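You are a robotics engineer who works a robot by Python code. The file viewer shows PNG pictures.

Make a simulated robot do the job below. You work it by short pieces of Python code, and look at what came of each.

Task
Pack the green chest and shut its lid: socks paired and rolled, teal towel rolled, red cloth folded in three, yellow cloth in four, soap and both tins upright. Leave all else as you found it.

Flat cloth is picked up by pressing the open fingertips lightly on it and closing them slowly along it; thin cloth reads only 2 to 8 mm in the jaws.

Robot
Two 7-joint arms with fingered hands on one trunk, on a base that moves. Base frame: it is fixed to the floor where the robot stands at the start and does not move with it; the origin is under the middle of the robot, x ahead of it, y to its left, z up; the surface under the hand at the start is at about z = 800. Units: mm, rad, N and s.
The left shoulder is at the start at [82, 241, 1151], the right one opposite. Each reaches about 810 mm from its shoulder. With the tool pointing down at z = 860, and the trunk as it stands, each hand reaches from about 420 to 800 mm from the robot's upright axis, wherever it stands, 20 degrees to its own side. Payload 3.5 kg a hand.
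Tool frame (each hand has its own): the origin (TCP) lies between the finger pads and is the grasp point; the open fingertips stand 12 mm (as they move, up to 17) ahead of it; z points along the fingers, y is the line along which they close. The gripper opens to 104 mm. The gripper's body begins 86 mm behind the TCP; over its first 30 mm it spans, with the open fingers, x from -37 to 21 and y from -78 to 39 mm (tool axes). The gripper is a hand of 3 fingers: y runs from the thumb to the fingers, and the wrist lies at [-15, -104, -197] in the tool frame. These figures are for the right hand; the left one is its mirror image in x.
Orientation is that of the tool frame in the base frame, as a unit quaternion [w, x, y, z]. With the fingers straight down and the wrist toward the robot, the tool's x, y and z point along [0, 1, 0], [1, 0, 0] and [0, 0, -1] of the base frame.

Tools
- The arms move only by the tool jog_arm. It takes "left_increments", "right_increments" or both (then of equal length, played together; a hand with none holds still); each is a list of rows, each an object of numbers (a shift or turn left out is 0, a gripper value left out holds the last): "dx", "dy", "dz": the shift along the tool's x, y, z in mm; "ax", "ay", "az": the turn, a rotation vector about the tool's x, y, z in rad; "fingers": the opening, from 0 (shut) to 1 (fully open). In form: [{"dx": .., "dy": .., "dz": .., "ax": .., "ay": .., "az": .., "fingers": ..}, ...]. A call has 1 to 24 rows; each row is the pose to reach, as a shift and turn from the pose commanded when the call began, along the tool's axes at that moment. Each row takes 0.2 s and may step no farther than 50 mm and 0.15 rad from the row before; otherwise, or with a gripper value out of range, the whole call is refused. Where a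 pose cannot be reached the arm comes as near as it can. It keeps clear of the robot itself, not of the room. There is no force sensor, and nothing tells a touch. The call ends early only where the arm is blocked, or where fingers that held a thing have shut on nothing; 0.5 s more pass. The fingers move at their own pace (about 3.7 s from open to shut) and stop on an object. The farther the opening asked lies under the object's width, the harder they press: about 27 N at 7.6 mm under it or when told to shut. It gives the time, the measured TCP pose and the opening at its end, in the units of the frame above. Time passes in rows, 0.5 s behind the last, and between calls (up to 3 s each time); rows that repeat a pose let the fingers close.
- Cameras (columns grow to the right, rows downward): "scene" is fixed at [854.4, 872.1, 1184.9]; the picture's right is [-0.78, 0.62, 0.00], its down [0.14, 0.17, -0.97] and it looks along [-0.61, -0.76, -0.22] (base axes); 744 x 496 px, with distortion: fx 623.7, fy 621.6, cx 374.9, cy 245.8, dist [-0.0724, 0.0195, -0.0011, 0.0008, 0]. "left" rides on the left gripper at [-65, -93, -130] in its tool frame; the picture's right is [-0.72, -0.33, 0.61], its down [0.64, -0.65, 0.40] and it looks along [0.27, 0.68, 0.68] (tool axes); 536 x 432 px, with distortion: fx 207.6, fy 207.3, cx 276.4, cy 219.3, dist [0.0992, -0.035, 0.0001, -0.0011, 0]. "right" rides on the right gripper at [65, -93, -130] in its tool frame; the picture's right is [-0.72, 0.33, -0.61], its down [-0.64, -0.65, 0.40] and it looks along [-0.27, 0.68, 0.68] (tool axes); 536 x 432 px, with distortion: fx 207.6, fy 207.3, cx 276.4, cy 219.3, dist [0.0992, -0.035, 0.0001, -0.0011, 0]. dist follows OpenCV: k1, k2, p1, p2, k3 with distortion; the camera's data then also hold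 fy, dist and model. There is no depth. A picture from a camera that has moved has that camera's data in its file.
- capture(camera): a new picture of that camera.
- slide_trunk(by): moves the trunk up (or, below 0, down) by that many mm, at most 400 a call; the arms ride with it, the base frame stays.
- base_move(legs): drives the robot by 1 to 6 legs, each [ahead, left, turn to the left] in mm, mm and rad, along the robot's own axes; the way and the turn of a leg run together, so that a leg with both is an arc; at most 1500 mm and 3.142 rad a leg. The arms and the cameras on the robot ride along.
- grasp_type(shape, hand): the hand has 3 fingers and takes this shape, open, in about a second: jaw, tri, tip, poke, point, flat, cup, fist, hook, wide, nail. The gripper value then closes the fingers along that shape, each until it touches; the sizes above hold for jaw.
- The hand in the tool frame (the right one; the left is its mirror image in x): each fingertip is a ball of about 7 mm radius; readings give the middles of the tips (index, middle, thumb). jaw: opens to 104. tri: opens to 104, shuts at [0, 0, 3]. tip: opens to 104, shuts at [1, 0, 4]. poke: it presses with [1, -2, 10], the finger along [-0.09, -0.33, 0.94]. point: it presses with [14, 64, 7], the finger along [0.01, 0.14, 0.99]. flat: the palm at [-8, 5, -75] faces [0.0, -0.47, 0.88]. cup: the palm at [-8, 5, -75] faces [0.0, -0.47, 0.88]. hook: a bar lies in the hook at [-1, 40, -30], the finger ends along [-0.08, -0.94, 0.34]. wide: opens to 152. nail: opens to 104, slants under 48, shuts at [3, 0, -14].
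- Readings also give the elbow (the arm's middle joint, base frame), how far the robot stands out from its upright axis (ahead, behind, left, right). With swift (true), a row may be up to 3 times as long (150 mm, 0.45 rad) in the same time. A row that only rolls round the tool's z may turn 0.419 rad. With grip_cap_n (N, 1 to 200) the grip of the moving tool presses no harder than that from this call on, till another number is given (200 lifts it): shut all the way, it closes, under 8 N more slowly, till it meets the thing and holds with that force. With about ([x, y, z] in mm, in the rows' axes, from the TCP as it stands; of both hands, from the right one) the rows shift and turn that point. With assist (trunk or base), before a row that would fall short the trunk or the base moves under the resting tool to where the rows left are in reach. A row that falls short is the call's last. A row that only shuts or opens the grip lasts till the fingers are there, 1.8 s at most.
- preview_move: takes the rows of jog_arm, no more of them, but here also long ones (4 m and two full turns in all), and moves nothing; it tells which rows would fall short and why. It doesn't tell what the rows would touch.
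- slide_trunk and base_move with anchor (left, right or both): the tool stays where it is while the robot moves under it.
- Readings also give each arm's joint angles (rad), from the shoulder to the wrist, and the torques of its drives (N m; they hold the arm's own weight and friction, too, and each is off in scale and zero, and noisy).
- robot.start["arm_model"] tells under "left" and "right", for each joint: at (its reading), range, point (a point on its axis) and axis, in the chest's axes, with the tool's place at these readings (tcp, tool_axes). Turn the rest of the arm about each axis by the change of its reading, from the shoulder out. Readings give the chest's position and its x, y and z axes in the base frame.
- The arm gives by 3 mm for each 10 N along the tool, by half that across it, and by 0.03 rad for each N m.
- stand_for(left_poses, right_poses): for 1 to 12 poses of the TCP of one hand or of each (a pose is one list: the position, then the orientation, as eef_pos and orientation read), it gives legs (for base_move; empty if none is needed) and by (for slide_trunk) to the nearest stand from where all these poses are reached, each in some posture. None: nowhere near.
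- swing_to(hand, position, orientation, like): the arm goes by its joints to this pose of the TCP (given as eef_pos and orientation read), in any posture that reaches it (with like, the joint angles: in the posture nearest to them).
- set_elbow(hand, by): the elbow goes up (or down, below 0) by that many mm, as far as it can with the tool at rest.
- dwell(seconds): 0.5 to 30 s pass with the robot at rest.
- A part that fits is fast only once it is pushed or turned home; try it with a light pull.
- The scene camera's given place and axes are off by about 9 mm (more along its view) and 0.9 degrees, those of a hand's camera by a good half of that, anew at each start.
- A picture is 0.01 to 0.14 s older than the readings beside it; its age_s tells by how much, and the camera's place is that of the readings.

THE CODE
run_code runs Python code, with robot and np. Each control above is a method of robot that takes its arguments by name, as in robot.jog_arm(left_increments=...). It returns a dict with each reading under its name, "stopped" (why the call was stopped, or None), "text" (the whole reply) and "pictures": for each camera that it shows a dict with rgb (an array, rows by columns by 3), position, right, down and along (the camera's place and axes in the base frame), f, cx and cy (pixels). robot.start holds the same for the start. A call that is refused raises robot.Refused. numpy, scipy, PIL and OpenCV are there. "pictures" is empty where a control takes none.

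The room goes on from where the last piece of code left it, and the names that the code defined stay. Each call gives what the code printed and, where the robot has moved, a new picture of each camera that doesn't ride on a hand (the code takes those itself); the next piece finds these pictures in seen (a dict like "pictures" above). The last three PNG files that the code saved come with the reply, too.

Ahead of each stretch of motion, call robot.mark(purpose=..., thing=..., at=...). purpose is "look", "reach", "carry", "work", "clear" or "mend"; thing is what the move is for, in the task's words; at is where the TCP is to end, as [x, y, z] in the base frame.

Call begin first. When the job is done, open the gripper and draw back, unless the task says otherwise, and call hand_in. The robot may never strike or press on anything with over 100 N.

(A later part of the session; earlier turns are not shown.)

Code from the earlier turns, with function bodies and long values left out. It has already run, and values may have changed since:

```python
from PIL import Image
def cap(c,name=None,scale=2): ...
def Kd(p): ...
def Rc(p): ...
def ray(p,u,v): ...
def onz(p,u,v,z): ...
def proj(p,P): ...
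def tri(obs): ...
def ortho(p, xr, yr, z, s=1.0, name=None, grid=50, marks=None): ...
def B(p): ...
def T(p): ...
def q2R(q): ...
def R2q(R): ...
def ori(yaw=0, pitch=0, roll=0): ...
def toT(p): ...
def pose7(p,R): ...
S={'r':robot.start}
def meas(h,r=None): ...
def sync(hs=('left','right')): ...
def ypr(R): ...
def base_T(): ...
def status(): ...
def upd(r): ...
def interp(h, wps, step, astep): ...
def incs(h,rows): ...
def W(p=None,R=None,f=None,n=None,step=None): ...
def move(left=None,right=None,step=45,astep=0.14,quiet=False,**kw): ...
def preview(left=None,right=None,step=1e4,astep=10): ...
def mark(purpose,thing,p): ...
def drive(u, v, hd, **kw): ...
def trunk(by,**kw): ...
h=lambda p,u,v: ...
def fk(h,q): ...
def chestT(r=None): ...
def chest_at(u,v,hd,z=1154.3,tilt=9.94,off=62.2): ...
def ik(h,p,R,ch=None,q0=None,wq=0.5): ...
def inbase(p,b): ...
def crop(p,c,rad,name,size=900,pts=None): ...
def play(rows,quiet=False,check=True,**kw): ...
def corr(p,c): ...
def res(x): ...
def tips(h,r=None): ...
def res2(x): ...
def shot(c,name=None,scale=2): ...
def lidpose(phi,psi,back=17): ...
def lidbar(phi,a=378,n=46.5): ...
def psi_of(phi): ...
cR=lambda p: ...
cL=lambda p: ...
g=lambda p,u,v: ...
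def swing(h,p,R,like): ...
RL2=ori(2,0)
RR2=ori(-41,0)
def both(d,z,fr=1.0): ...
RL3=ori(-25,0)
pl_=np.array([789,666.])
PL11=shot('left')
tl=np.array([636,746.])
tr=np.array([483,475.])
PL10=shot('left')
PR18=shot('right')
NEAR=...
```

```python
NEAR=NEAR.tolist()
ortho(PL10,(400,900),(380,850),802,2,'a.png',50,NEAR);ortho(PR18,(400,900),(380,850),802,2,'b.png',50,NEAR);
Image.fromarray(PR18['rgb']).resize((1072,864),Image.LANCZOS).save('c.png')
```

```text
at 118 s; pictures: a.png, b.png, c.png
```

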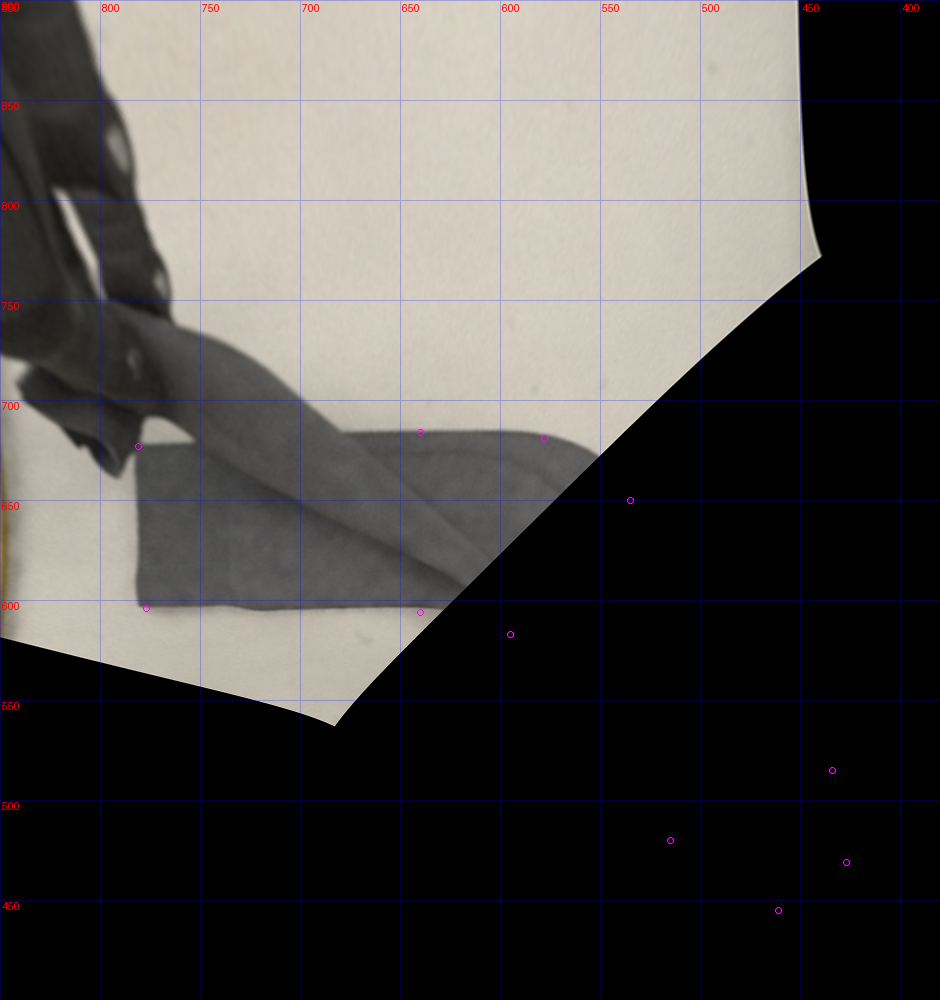

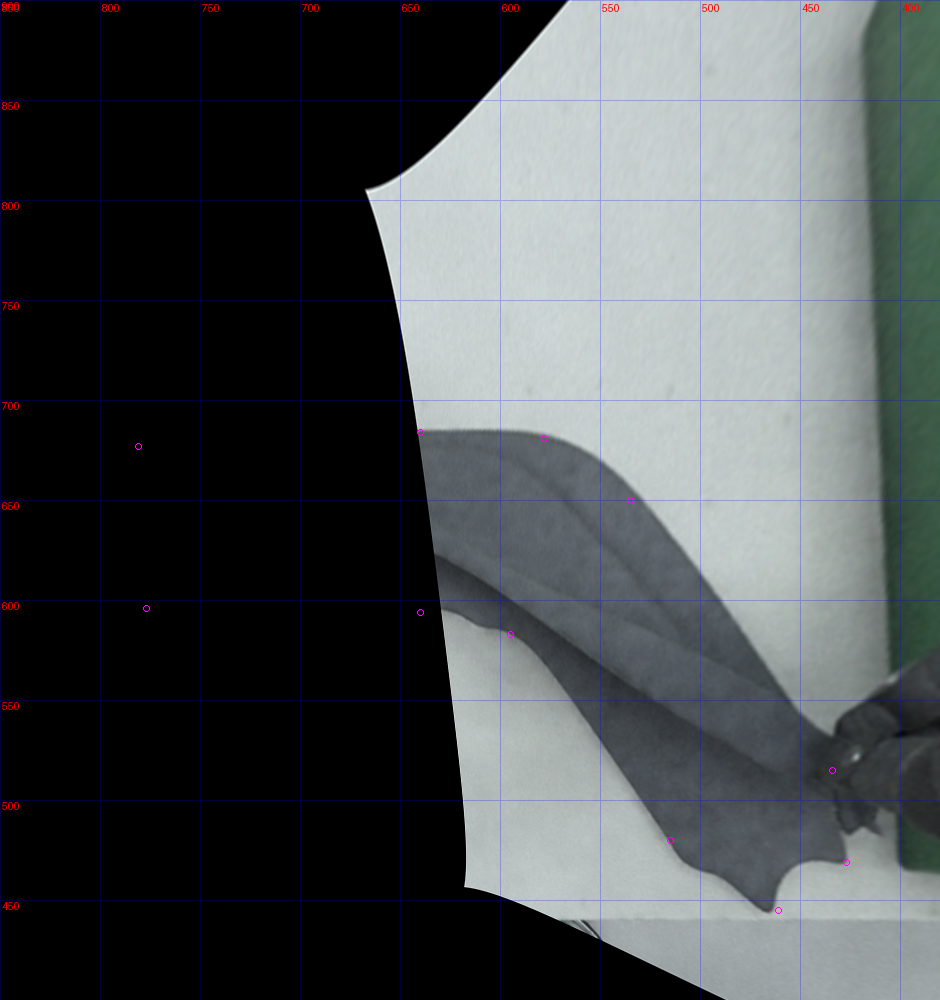

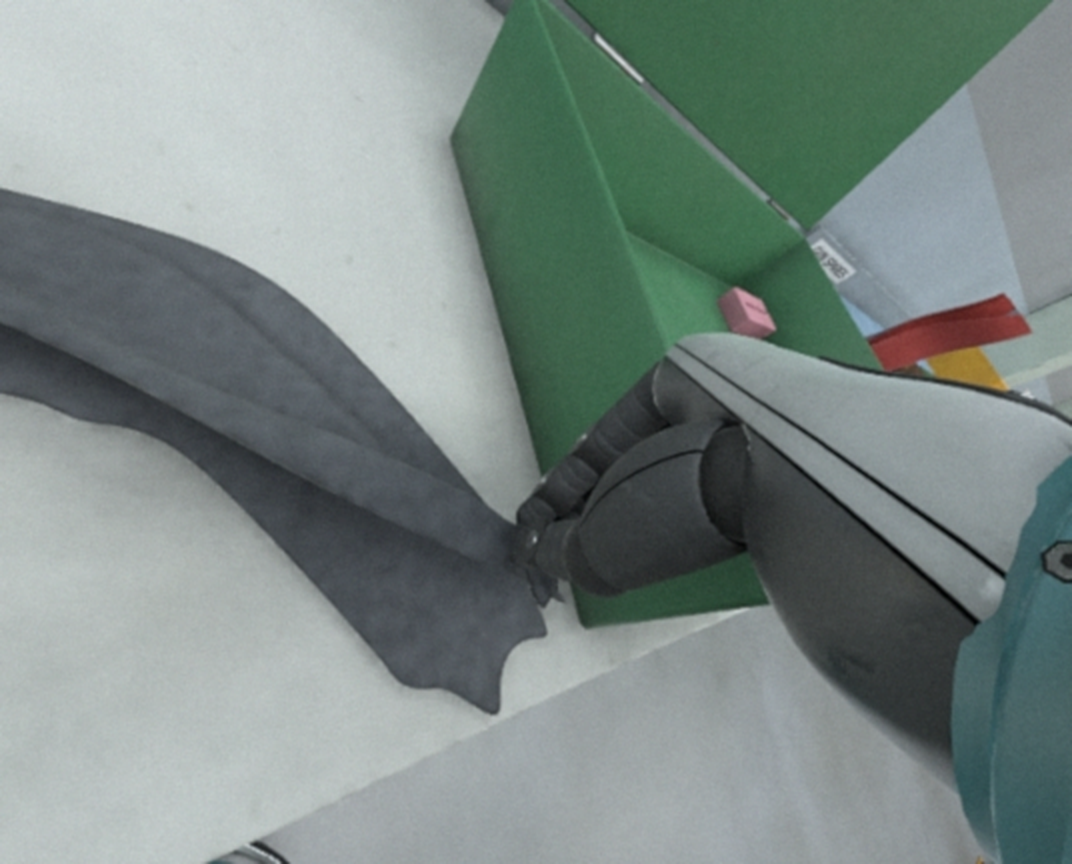

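```python
tl=np.array([639,745.]);tr=np.array([486,478.])
move(left=[W([*(tl+[16,0]),848],RL2,n=1),W([*(tl+[4,0]),826],RL2,n=1),W([*tl,816.5],RL2,n=1),W(f=0.5,n=1)],
     right=[W([*(tr+[16,-1]),848],RR2,n=1),W([*(tr+[4,0]),826],RR2,n=1),W([*tr,816.5],RR2,n=1),W(f=0.4,n=1)])
PL10=shot('left');PR18=shot('right')
mark('clear','far sock',[520,490,960])
move(left=[W([*tl,835],RL2,n=1),W([610,830,980],ori(-20,0),n=4)],right=[W([*tr,835],RR2,n=1),W([500,470,960],ori(-10,0),n=4)])
PL11=shot('left');PR19=shot('right','c.png')
ortho(PL11,(400,800),(380,850),803,2.2,'a.png',50,NEAR);ortho(PR19,(400,800),(380,850),803,2.2,'b.png',50,NEAR);
```

```text
t 119.4 stopped None base [125.  632.2 -12.7] chest [ 184.  618. 1156.] trunk [-251.0, 504.0]
  left [638.5 744.6 816.9] [ 2.  -0.3  0.1] w 50.7 err [-0.5 -0.4  0.4] elb [ 503. 1019. 1105.] q [ 1.55  0.91 -1.87  2.17  0.55 -1.35  1.76]
  right [486.  477.8 816.8] [-40.9   0.2  -0.1] w 41.7 err [-0.  -0.2  0.3] elb [ 434.  282. 1125.] q [ 1.7   0.19 -2.06  2.16 -2.26  1.74 -0.57]
t 121.0 stopped None base [125.  632.2 -12.7] chest [ 184.  618. 1156.] trunk [-251.0, 504.0]
  left [610.1 829.9 980.2] [-20.1  -0.1  -0.1] w 51.1 err [ 0.1 -0.1  0.2] elb [ 381. 1124. 1161.] q [ 1.94  1.47 -1.68  2.4   1.17 -1.19  0.9 ]
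  right [500.6 469.3 960.1] [-9.9  0.2 -0.1] w 41.3 err [ 0.6 -0.7  0.1] elb [ 382.  205. 1234.] q [ 2.07  0.49 -1.85  2.41 -2.1   1.48 -1.21]
at 121 s; pictures: scene, c.png, a.png, b.png
```

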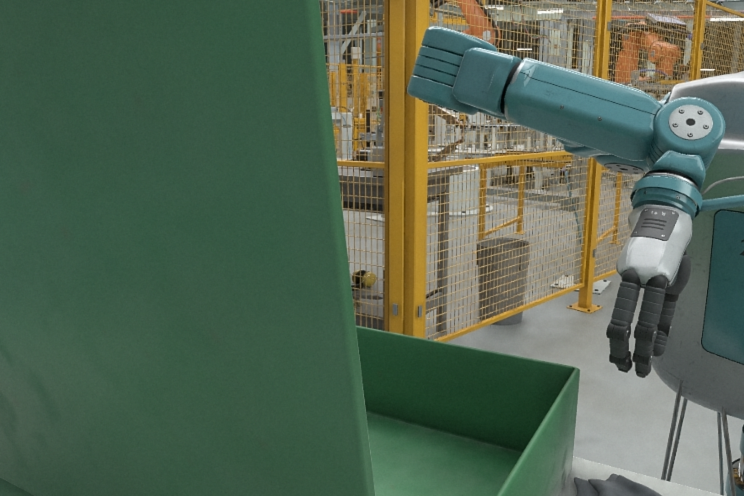

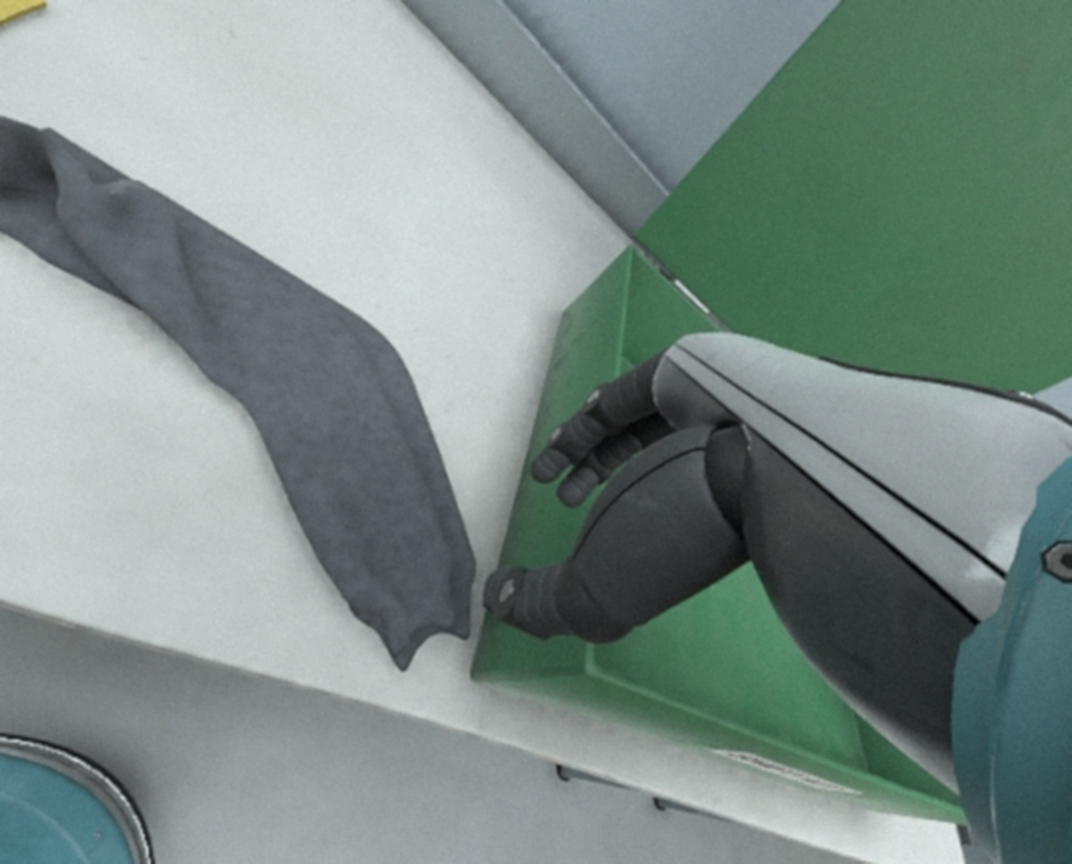

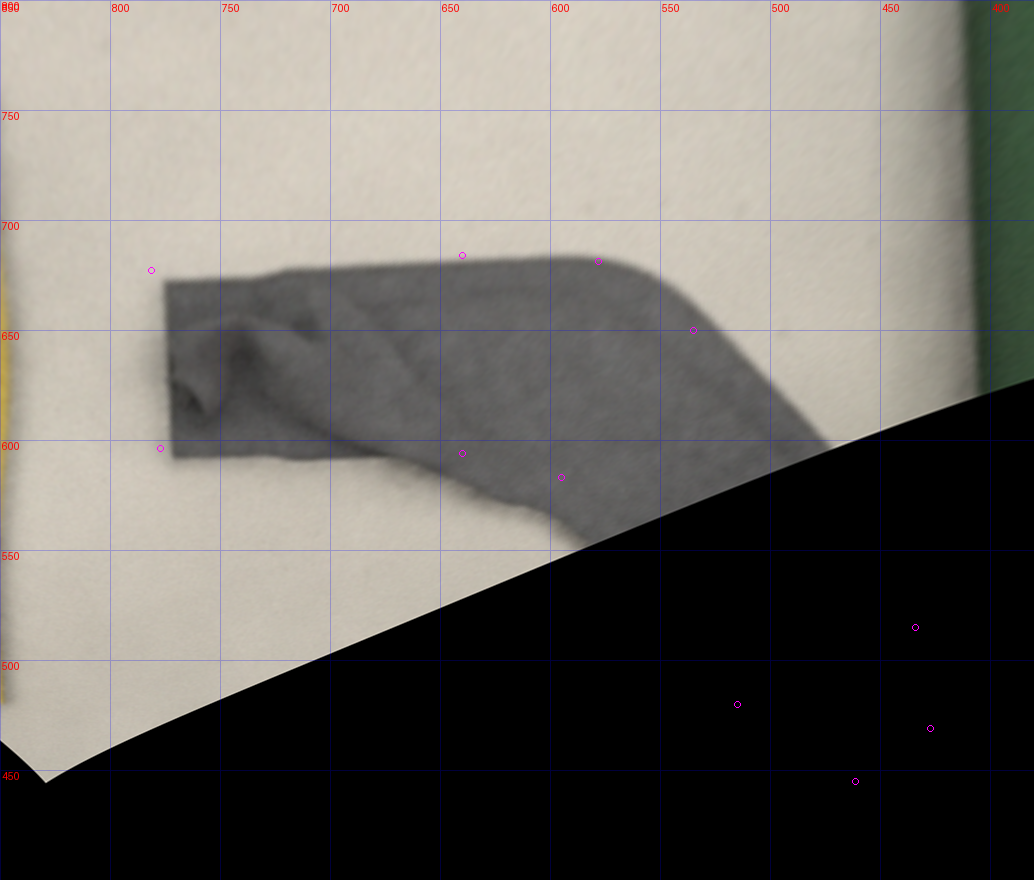

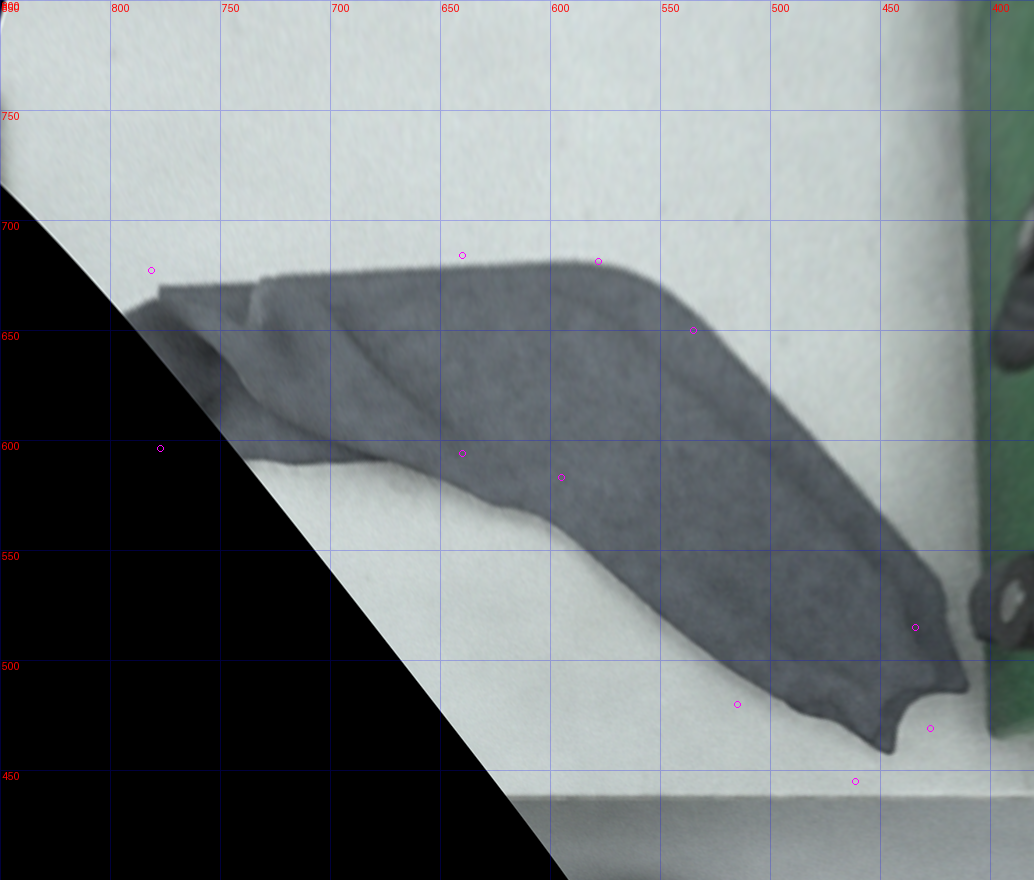

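```python
def cropE(p,c,rad,name,size=900,gain=2.2):
    q=dict(p);q['rgb']=np.clip(p['rgb'].astype(float)*gain,0,255).astype(np.uint8);return crop(q,c,rad,name,size)
cropE(PL11,[630,730,805],70,'a.png');cropE(PR19,[520,470,805],70,'b.png');cropE(PR19,[630,720,805],70,'c.png')
```

```text
at 121 s; pictures: a.png, b.png, c.png
```

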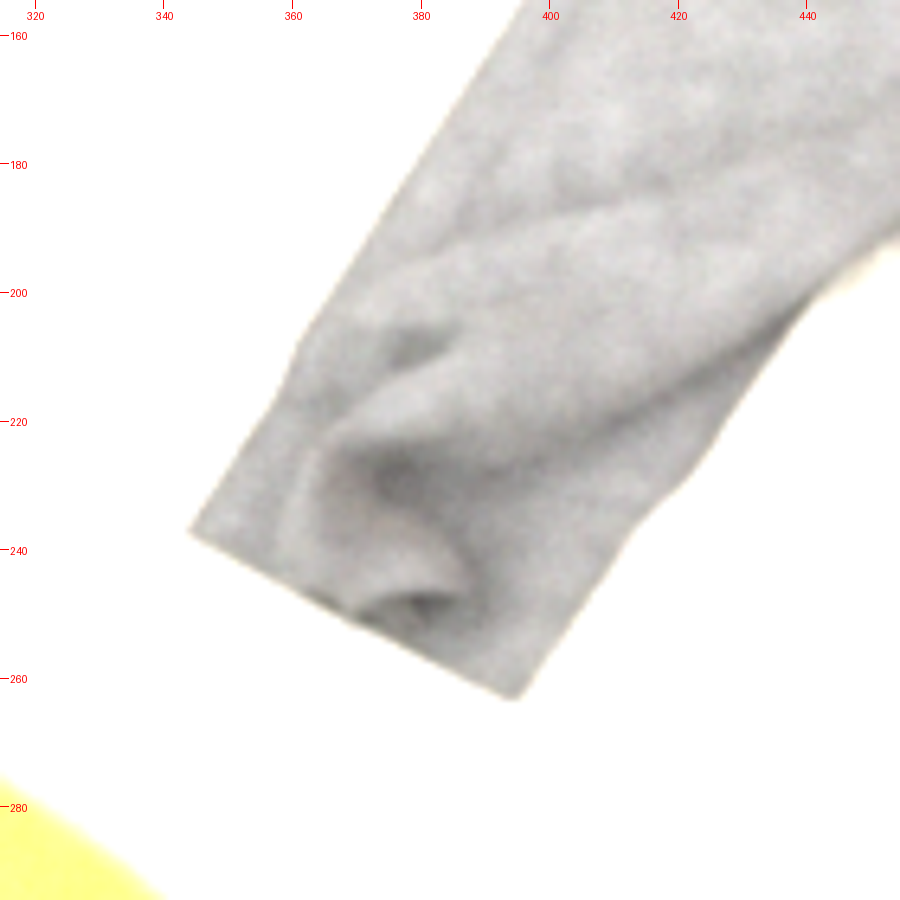

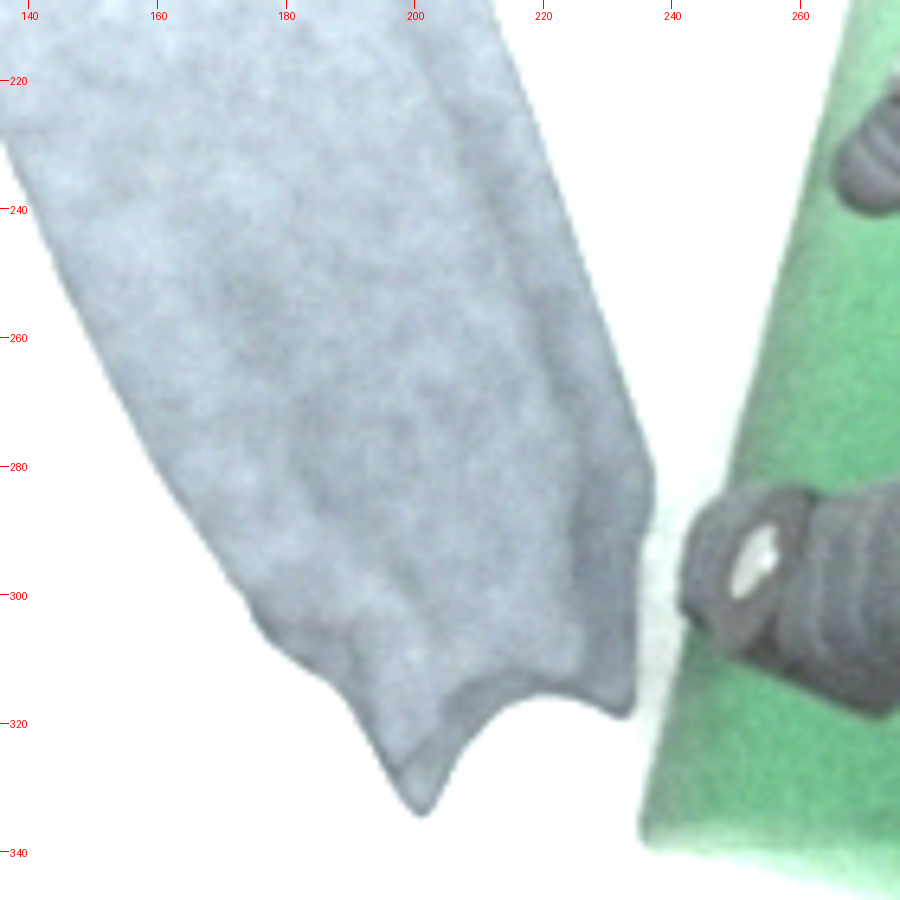

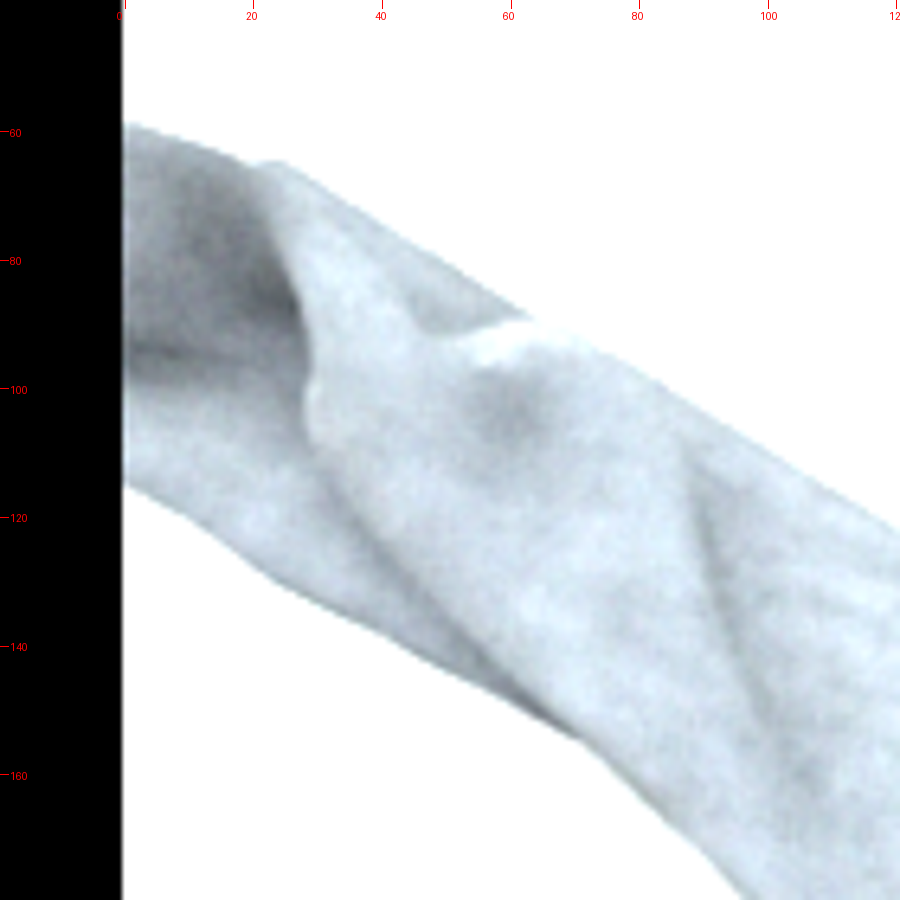

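```python
def closing(p,R,f0,side=1,f1=0.0):
    # rows that close the hand while the fingers (side=1) or the thumb (side=-1) stay in place
    n=max(1,int(np.ceil((f0-f1)*104/5.4)));p=np.array(p,float)
    return [W(p+side*R[:,1]*(f0-f1)*52*i/n,R,f=f0+(f1-f0)*i/n,n=1) for i in range(1,n+1)]
RLr=ori(-90,0)
p=np.array([629,739,812.5])
mark('reach','socks',p)
move(left=[W([625,760,900],ori(-70,0),f=0.42,n=7),W([629,739,845],RLr,n=3),W([629,739,820],RLr,n=1),W(p,RLr,n=1)],
     right=[W([490,540,915],ori(12,0),n=8)])
PR19=shot('right');PL11=shot('left');cropE(PR19,[630,720,815],70,'a.png',gain=1.6);cropE(PL11,(290,260),80,'b.png',gain=1.6)
```

```text
t 124.0 stopped None base [125.  632.2 -12.7] chest [ 183.  618. 1157.] trunk [-251.0, 504.0]
  left [629.4 738.2 816.7] [-89.8   0.1  -0. ] w 44.1 err [ 0.4 -0.8  4.2] elb [ 482. 1047. 1115.] q [ 1.56  1.03 -1.8   1.77  1.91 -0.71 -0.87]
  right [489.4 539.5 914.7] [11.9  0.4 -0. ] w 41.3 err [-0.6 -0.5 -0.3] elb [ 413.  240. 1204.] q [ 1.94  0.34 -1.92  2.36 -2.31  1.3  -1.38]
at 124 s; pictures: scene, a.png, b.png
```

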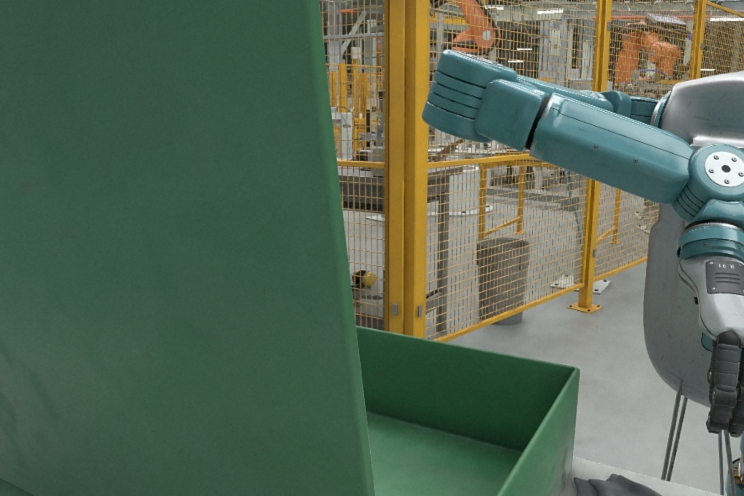

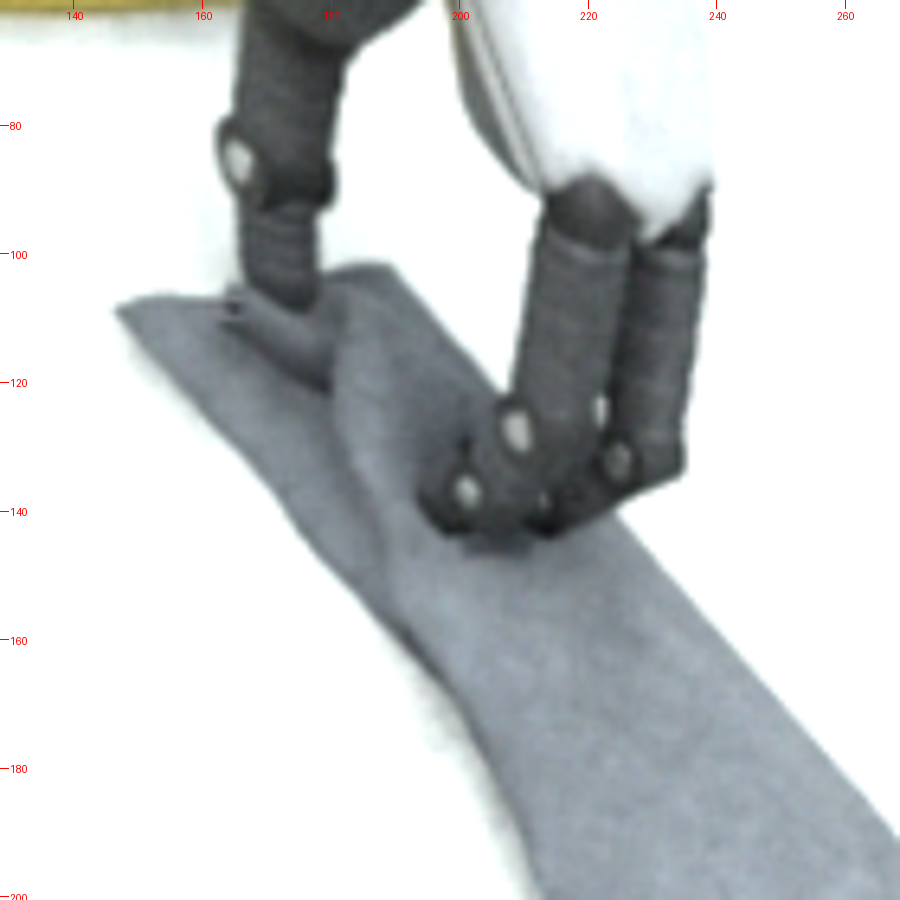

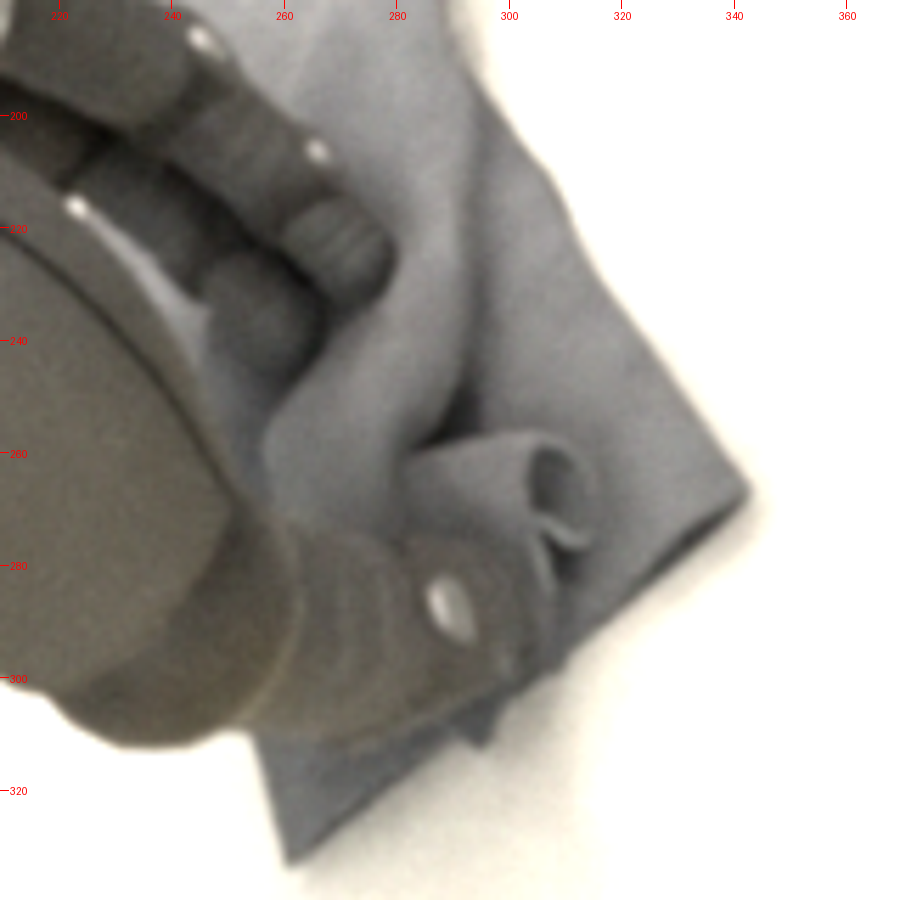

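```python
mark('work','socks',[629,655,826])
move(left=closing(p+[0,0,1],RLr,0.42)+[W(f=0,n=1)],grip_cap_n=25)
PR19=shot('right');cropE(PR19,[630,700,815],70,'a.png',gain=1.6)
move(left=[W([629,712,835],ori(-90,-10),n=2),W([629,690,845],ori(-90,-30),n=3),W([629,668,838],ori(-90,-45),n=2)])
PR19=shot('right');PL11=shot('left');cropE(PR19,[630,690,815],70,'b.png',gain=1.6);cropE(PL11,(290,280),90,'c.png',gain=1.6)
```

```text
t 126.5 stopped None base [125.  632.2 -12.7] chest [ 183.  618. 1157.] trunk [-251.0, 504.0]
  left [628.4 716.7 816. ] [-89.8   0.3  -0.1] w 10.5 err [-0.6 -0.5  2.5] elb [ 492. 1035. 1113.] q [ 1.56  0.98 -1.8   1.76  1.87 -0.7  -0.8 ]
  right [489.4 539.5 914.9] [11.9  0.3 -0.1] w 41.3 err [-0.6 -0.5 -0.1] elb [ 413.  240. 1204.] q [ 1.95  0.34 -1.92  2.36 -2.31  1.3  -1.38]
t 128.6 stopped None base [125.  632.2 -12.7] chest [ 184.  618. 1156.] trunk [-251.0, 504.0]
  left [628.8 668.2 838.4] [-90.1 -45.   -0.3] w 5.9 err [-0.2  0.2  0.4] elb [ 560.  843. 1165.] q [ 1.83  0.3  -2.05  1.46  1.68 -1.27 -0.22]
  right [489.7 539.9 914.9] [11.9  0.3 -0.2] w 41.3 err [-0.3 -0.1 -0.1] elb [ 413.  240. 1204.] q [ 1.95  0.34 -1.92  2.36 -2.31  1.31 -1.38]
at 129 s; pictures: scene, a.png, b.png, c.png
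```

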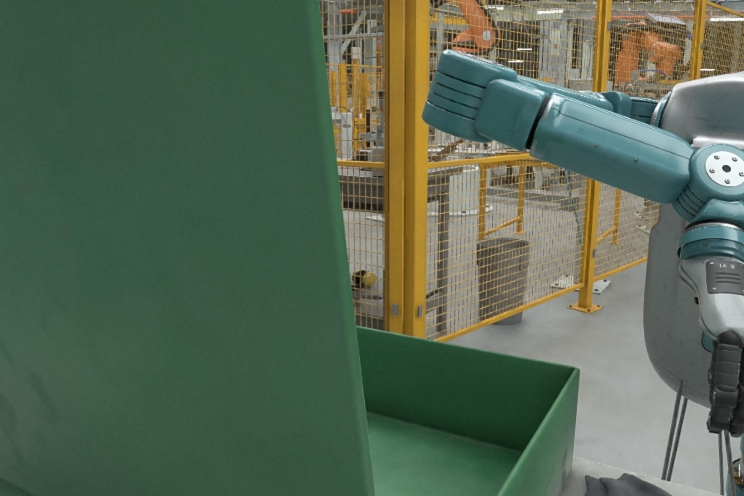

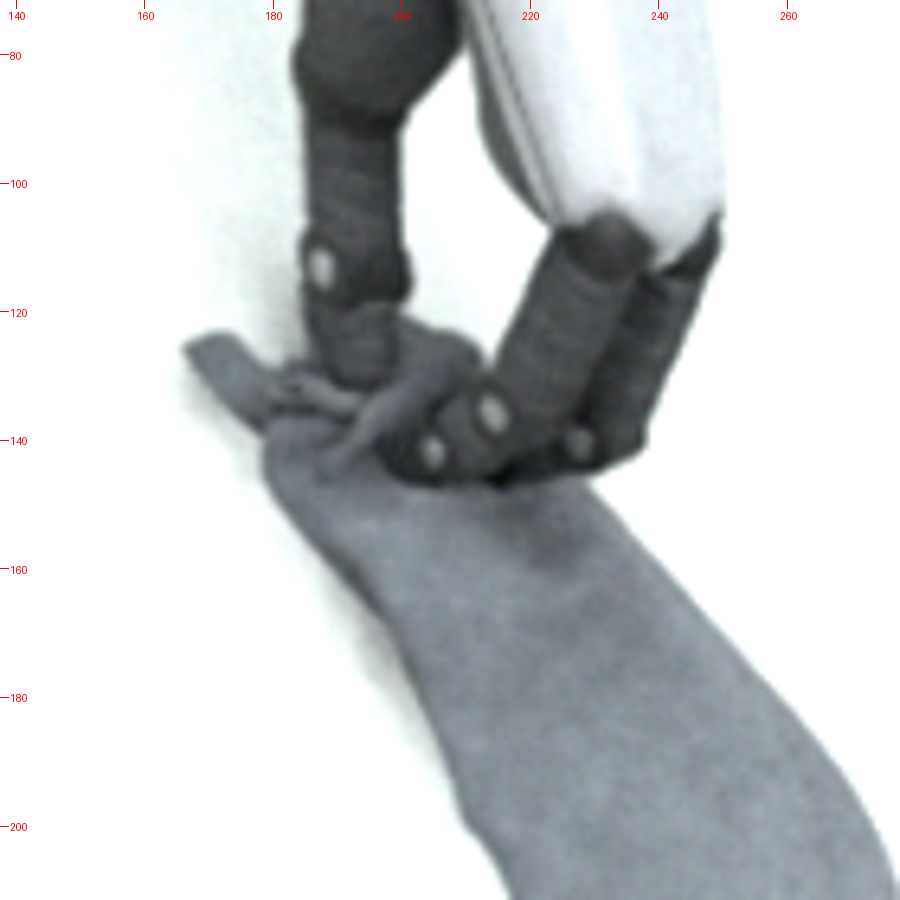

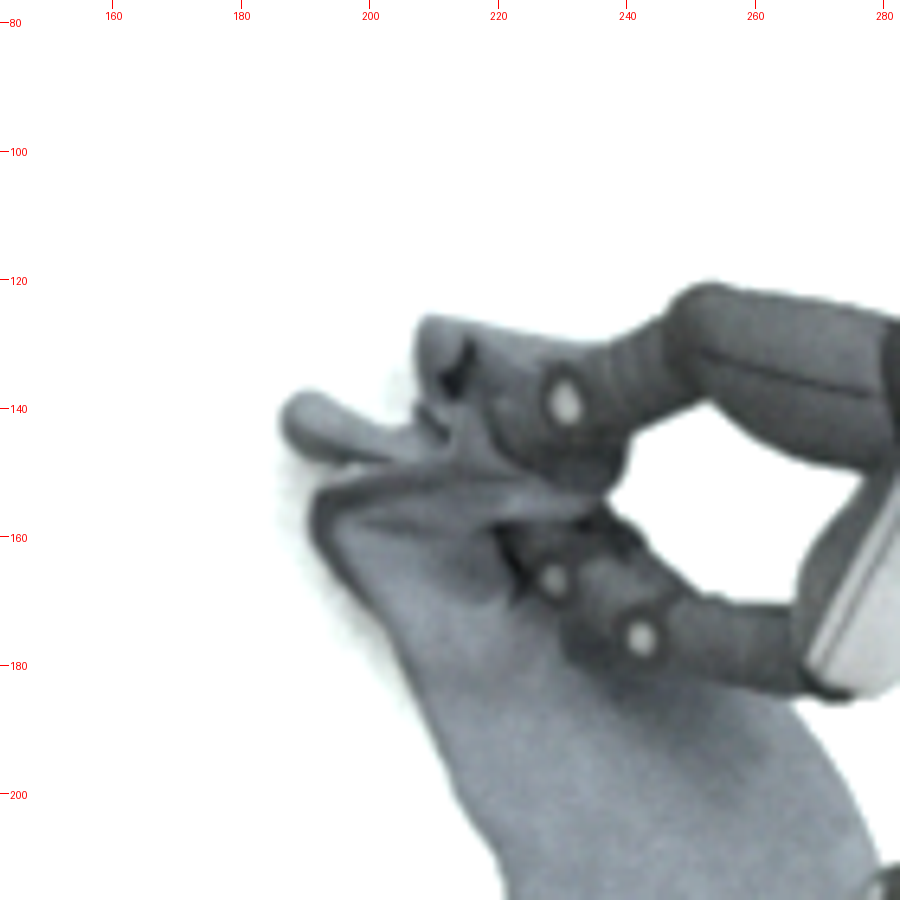

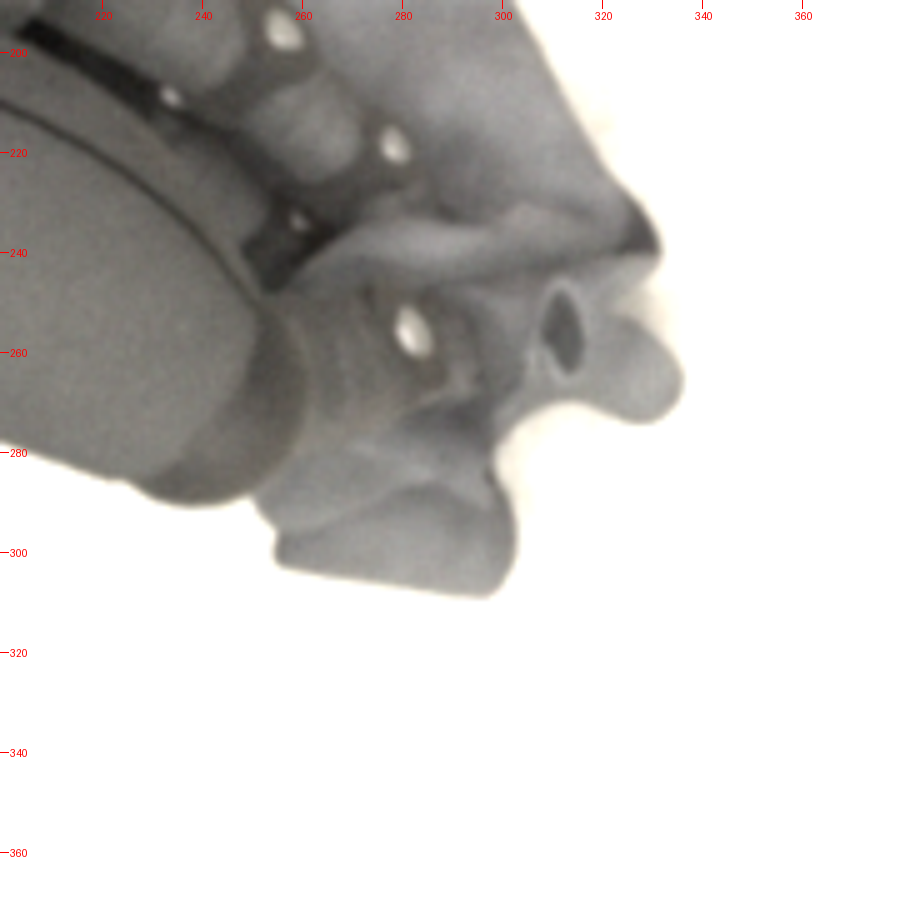

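```python
ortho(PR19,(430,800),(400,850),805,2.2,'a.png',25,NEAR);
Image.fromarray(PR19['rgb']).resize((1072,864),Image.LANCZOS).save('b.png')
```

```text
at 129 s; pictures: a.png, b.png
```

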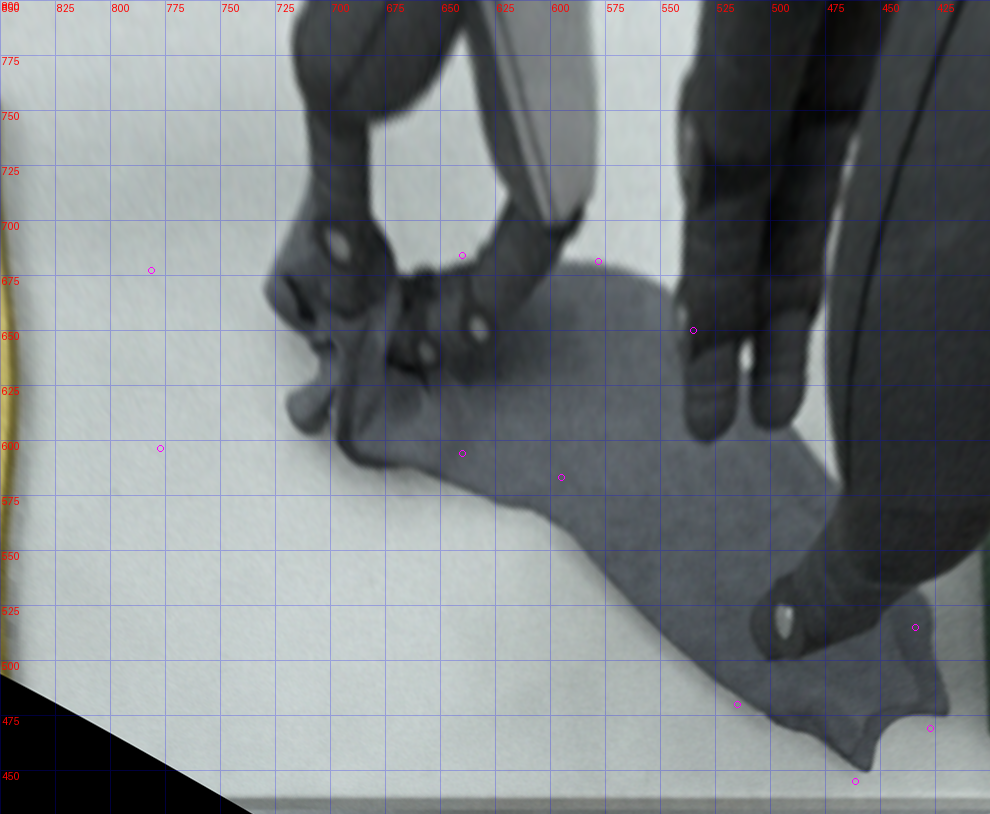

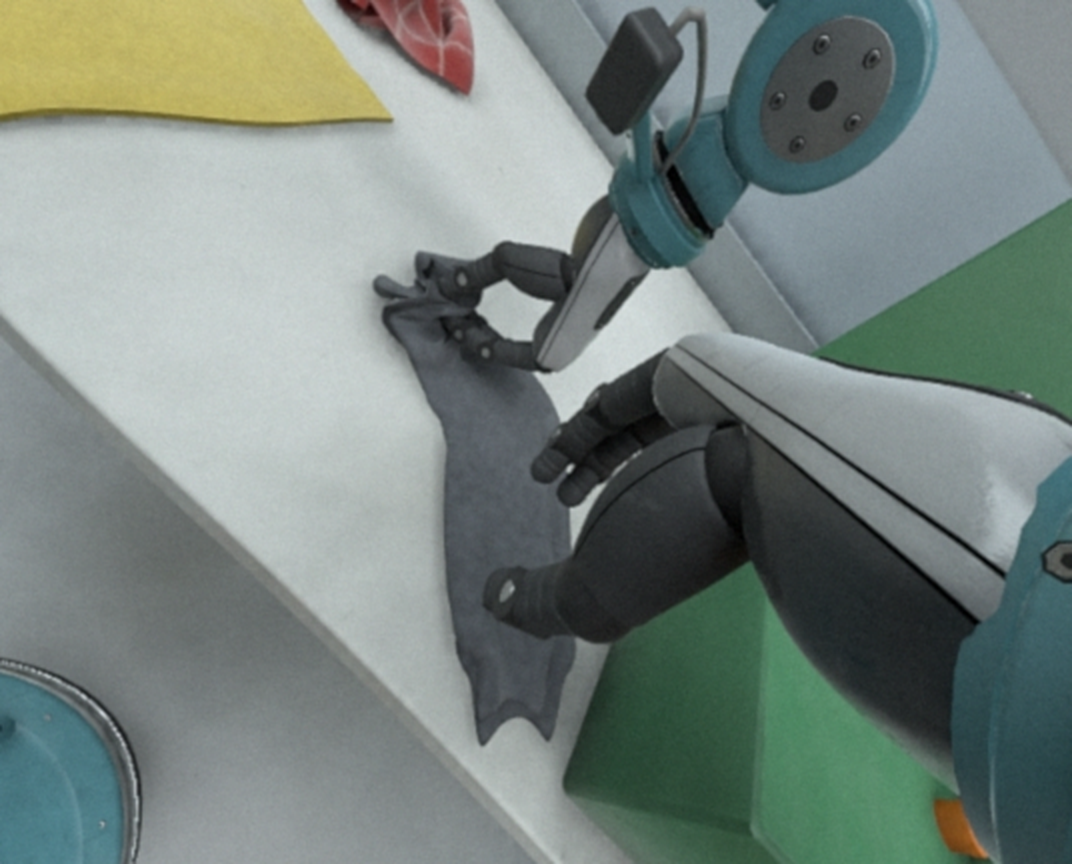

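```python
R45=ori(-90,-45)
move(left=[W([629,655,830],R45,n=1),W([629,650,826],R45,n=1),W([629,646,828],R45,f=0.22,n=3),W([629,620,850],R45,n=2),W([629,640,900],ori(-90,-15),f=0.6,n=4)])
PR19=shot('right');PL11=shot('left');cropE(PR19,[630,690,815],60,'a.png',gain=1.6);cropE(PL11,[630,690,815],90,'b.png',gain=1.6)
ortho(PR19,(430,800),(400,850),805,2.2,'c.png',25,NEAR);
```

```text
t 132.5 stopped None base [125.  632.1 -12.7] chest [ 184.  618. 1157.] trunk [-251.0, 504.0]
  left [629.4 639.5 900.6] [-90.  -14.8   0.2] w 62.8 err [ 0.4 -0.5  0.6] elb [ 543.  946. 1172.] q [ 1.84  0.65 -1.82  1.74  1.74 -1.   -0.32]
  right [489.8 539.3 914.6] [11.9  0.3 -0.1] w 41.3 err [-0.2 -0.7 -0.4] elb [ 413.  240. 1203.] q [ 1.95  0.34 -1.92  2.36 -2.31  1.3  -1.38]
at 133 s; pictures: scene, a.png, b.png, c.png
```

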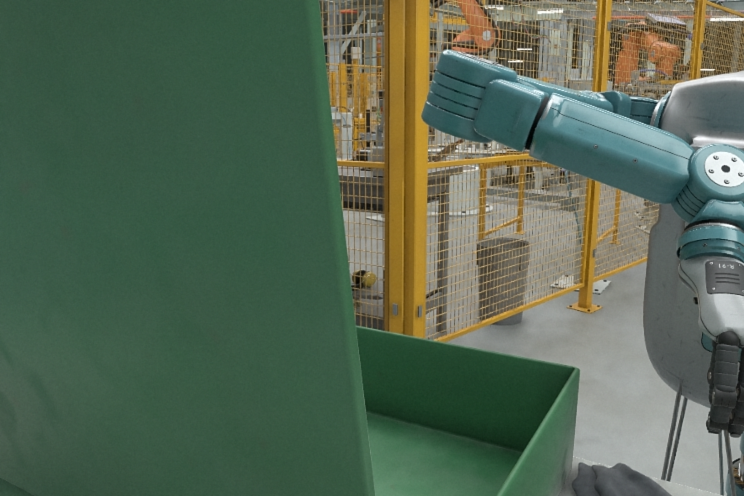

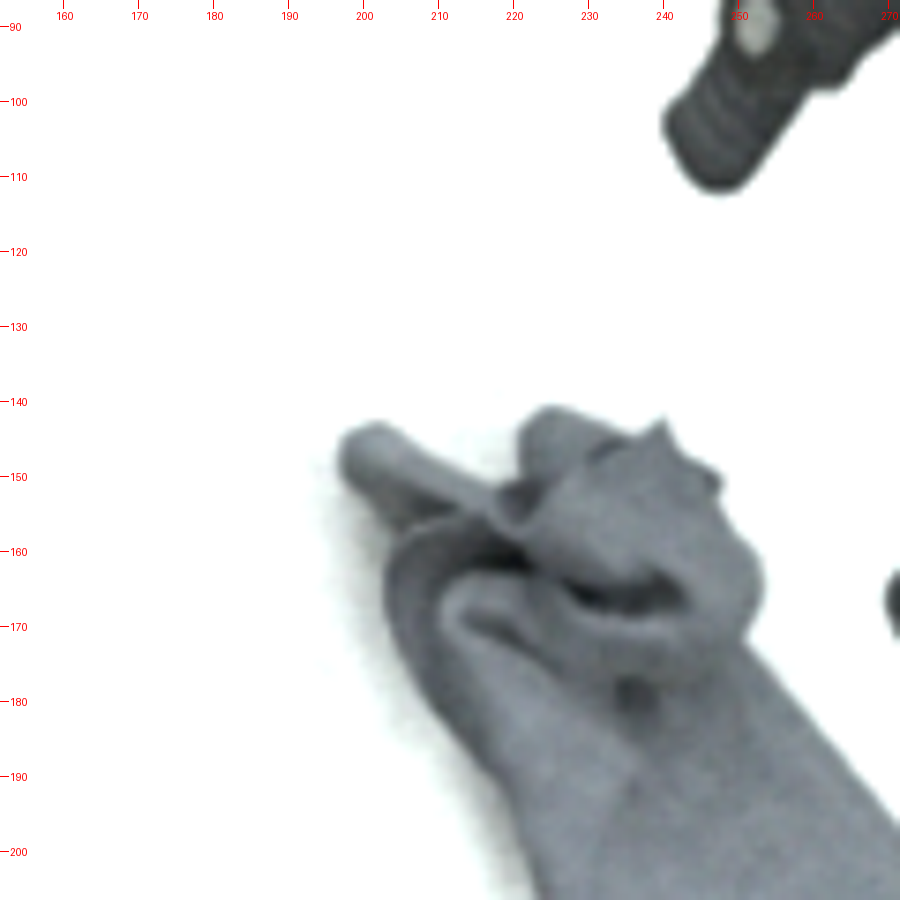

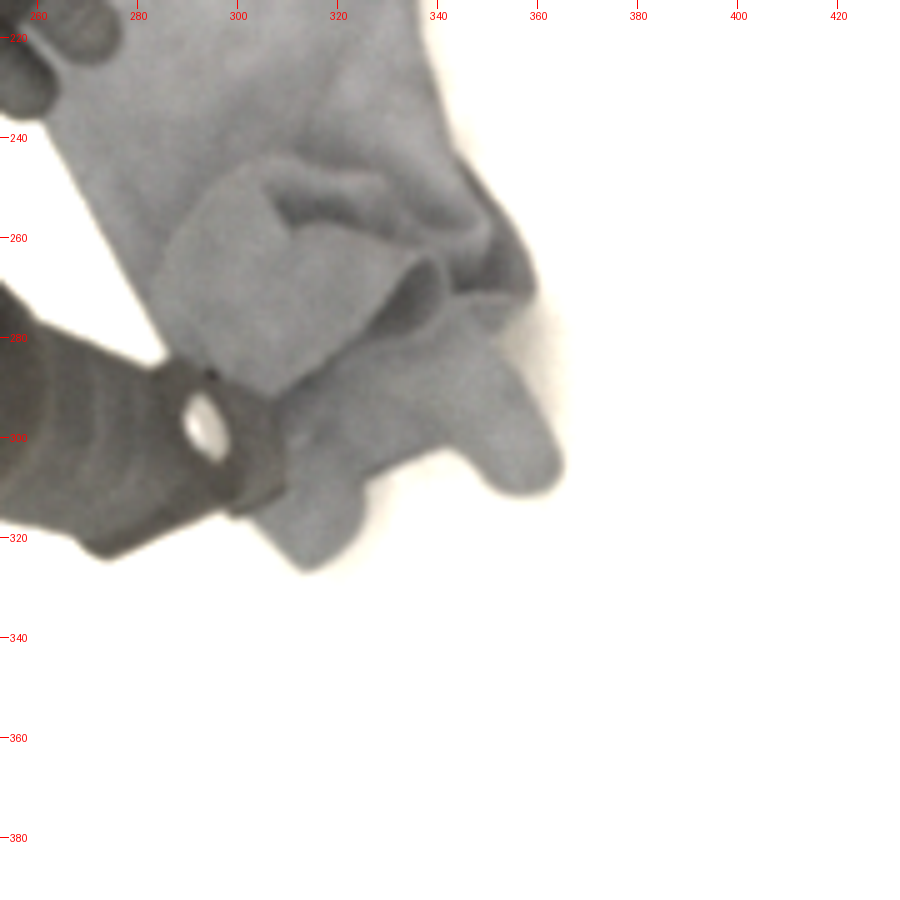

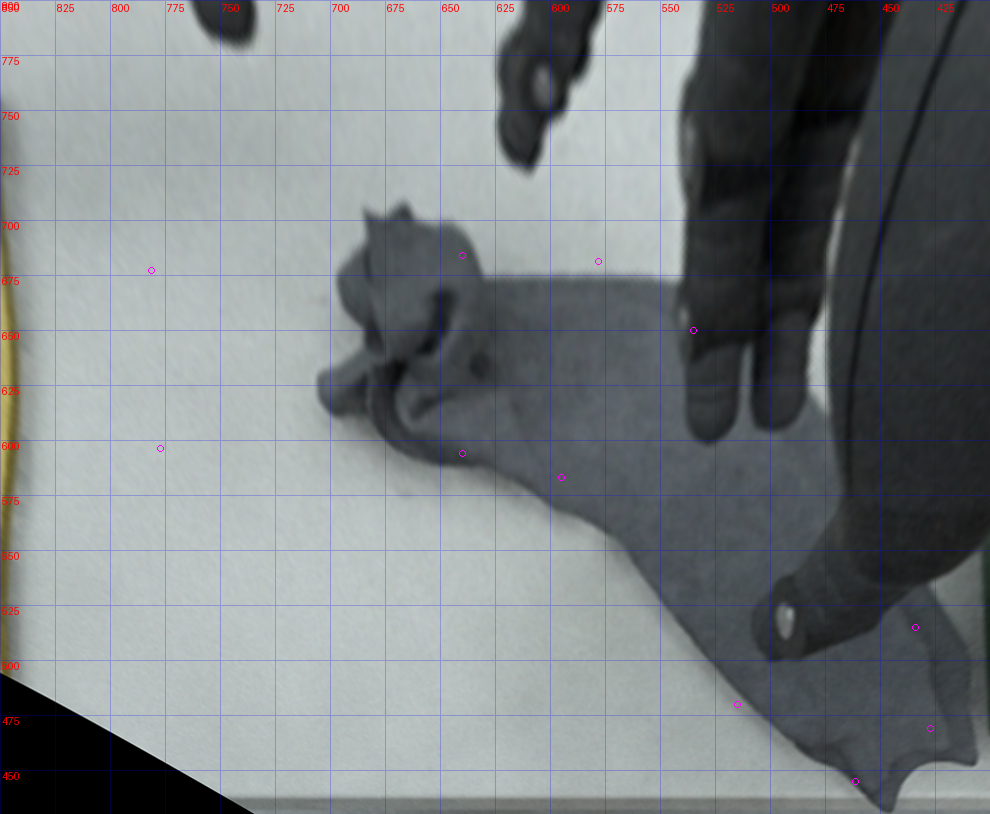

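```python
def shape(h,s):
    r=upd(robot.grasp_type(shape=s,hand=h));print(r[h+'_shape'],r[h+'_grip_width'],r[h+'_fingertips'],r['stopped'])
print(tri([(PR19,201,146),(PL11,357,306)]),tri([(PR19,224,143),(PL11,314,322)]),tri([(PR19,240,143),(PL11,295,287)]))
mark('work','socks',[629,600,800])
shape('left','flat')
```

```text
(array([621.67051639, 699.60238027, 806.77857912]), [array([0.9, 0.4]), array([1.4, 0.7])]) (array([670.41612988, 691.61152955, 805.34147308]), [array([1.7, 0.6]), array([2.5, 1.2])]) (array([648.23643427, 662.09402377, 850.74270192]), [array([3.1, 0.7]), array([4.6, 1.7])])
flat 95.9 [[-10.2, 94.1, -21.5], [10.5, 100.6, -13.2], [-46.2, 53.2, -47.4]] None
at 133 s; pictures: scene
```

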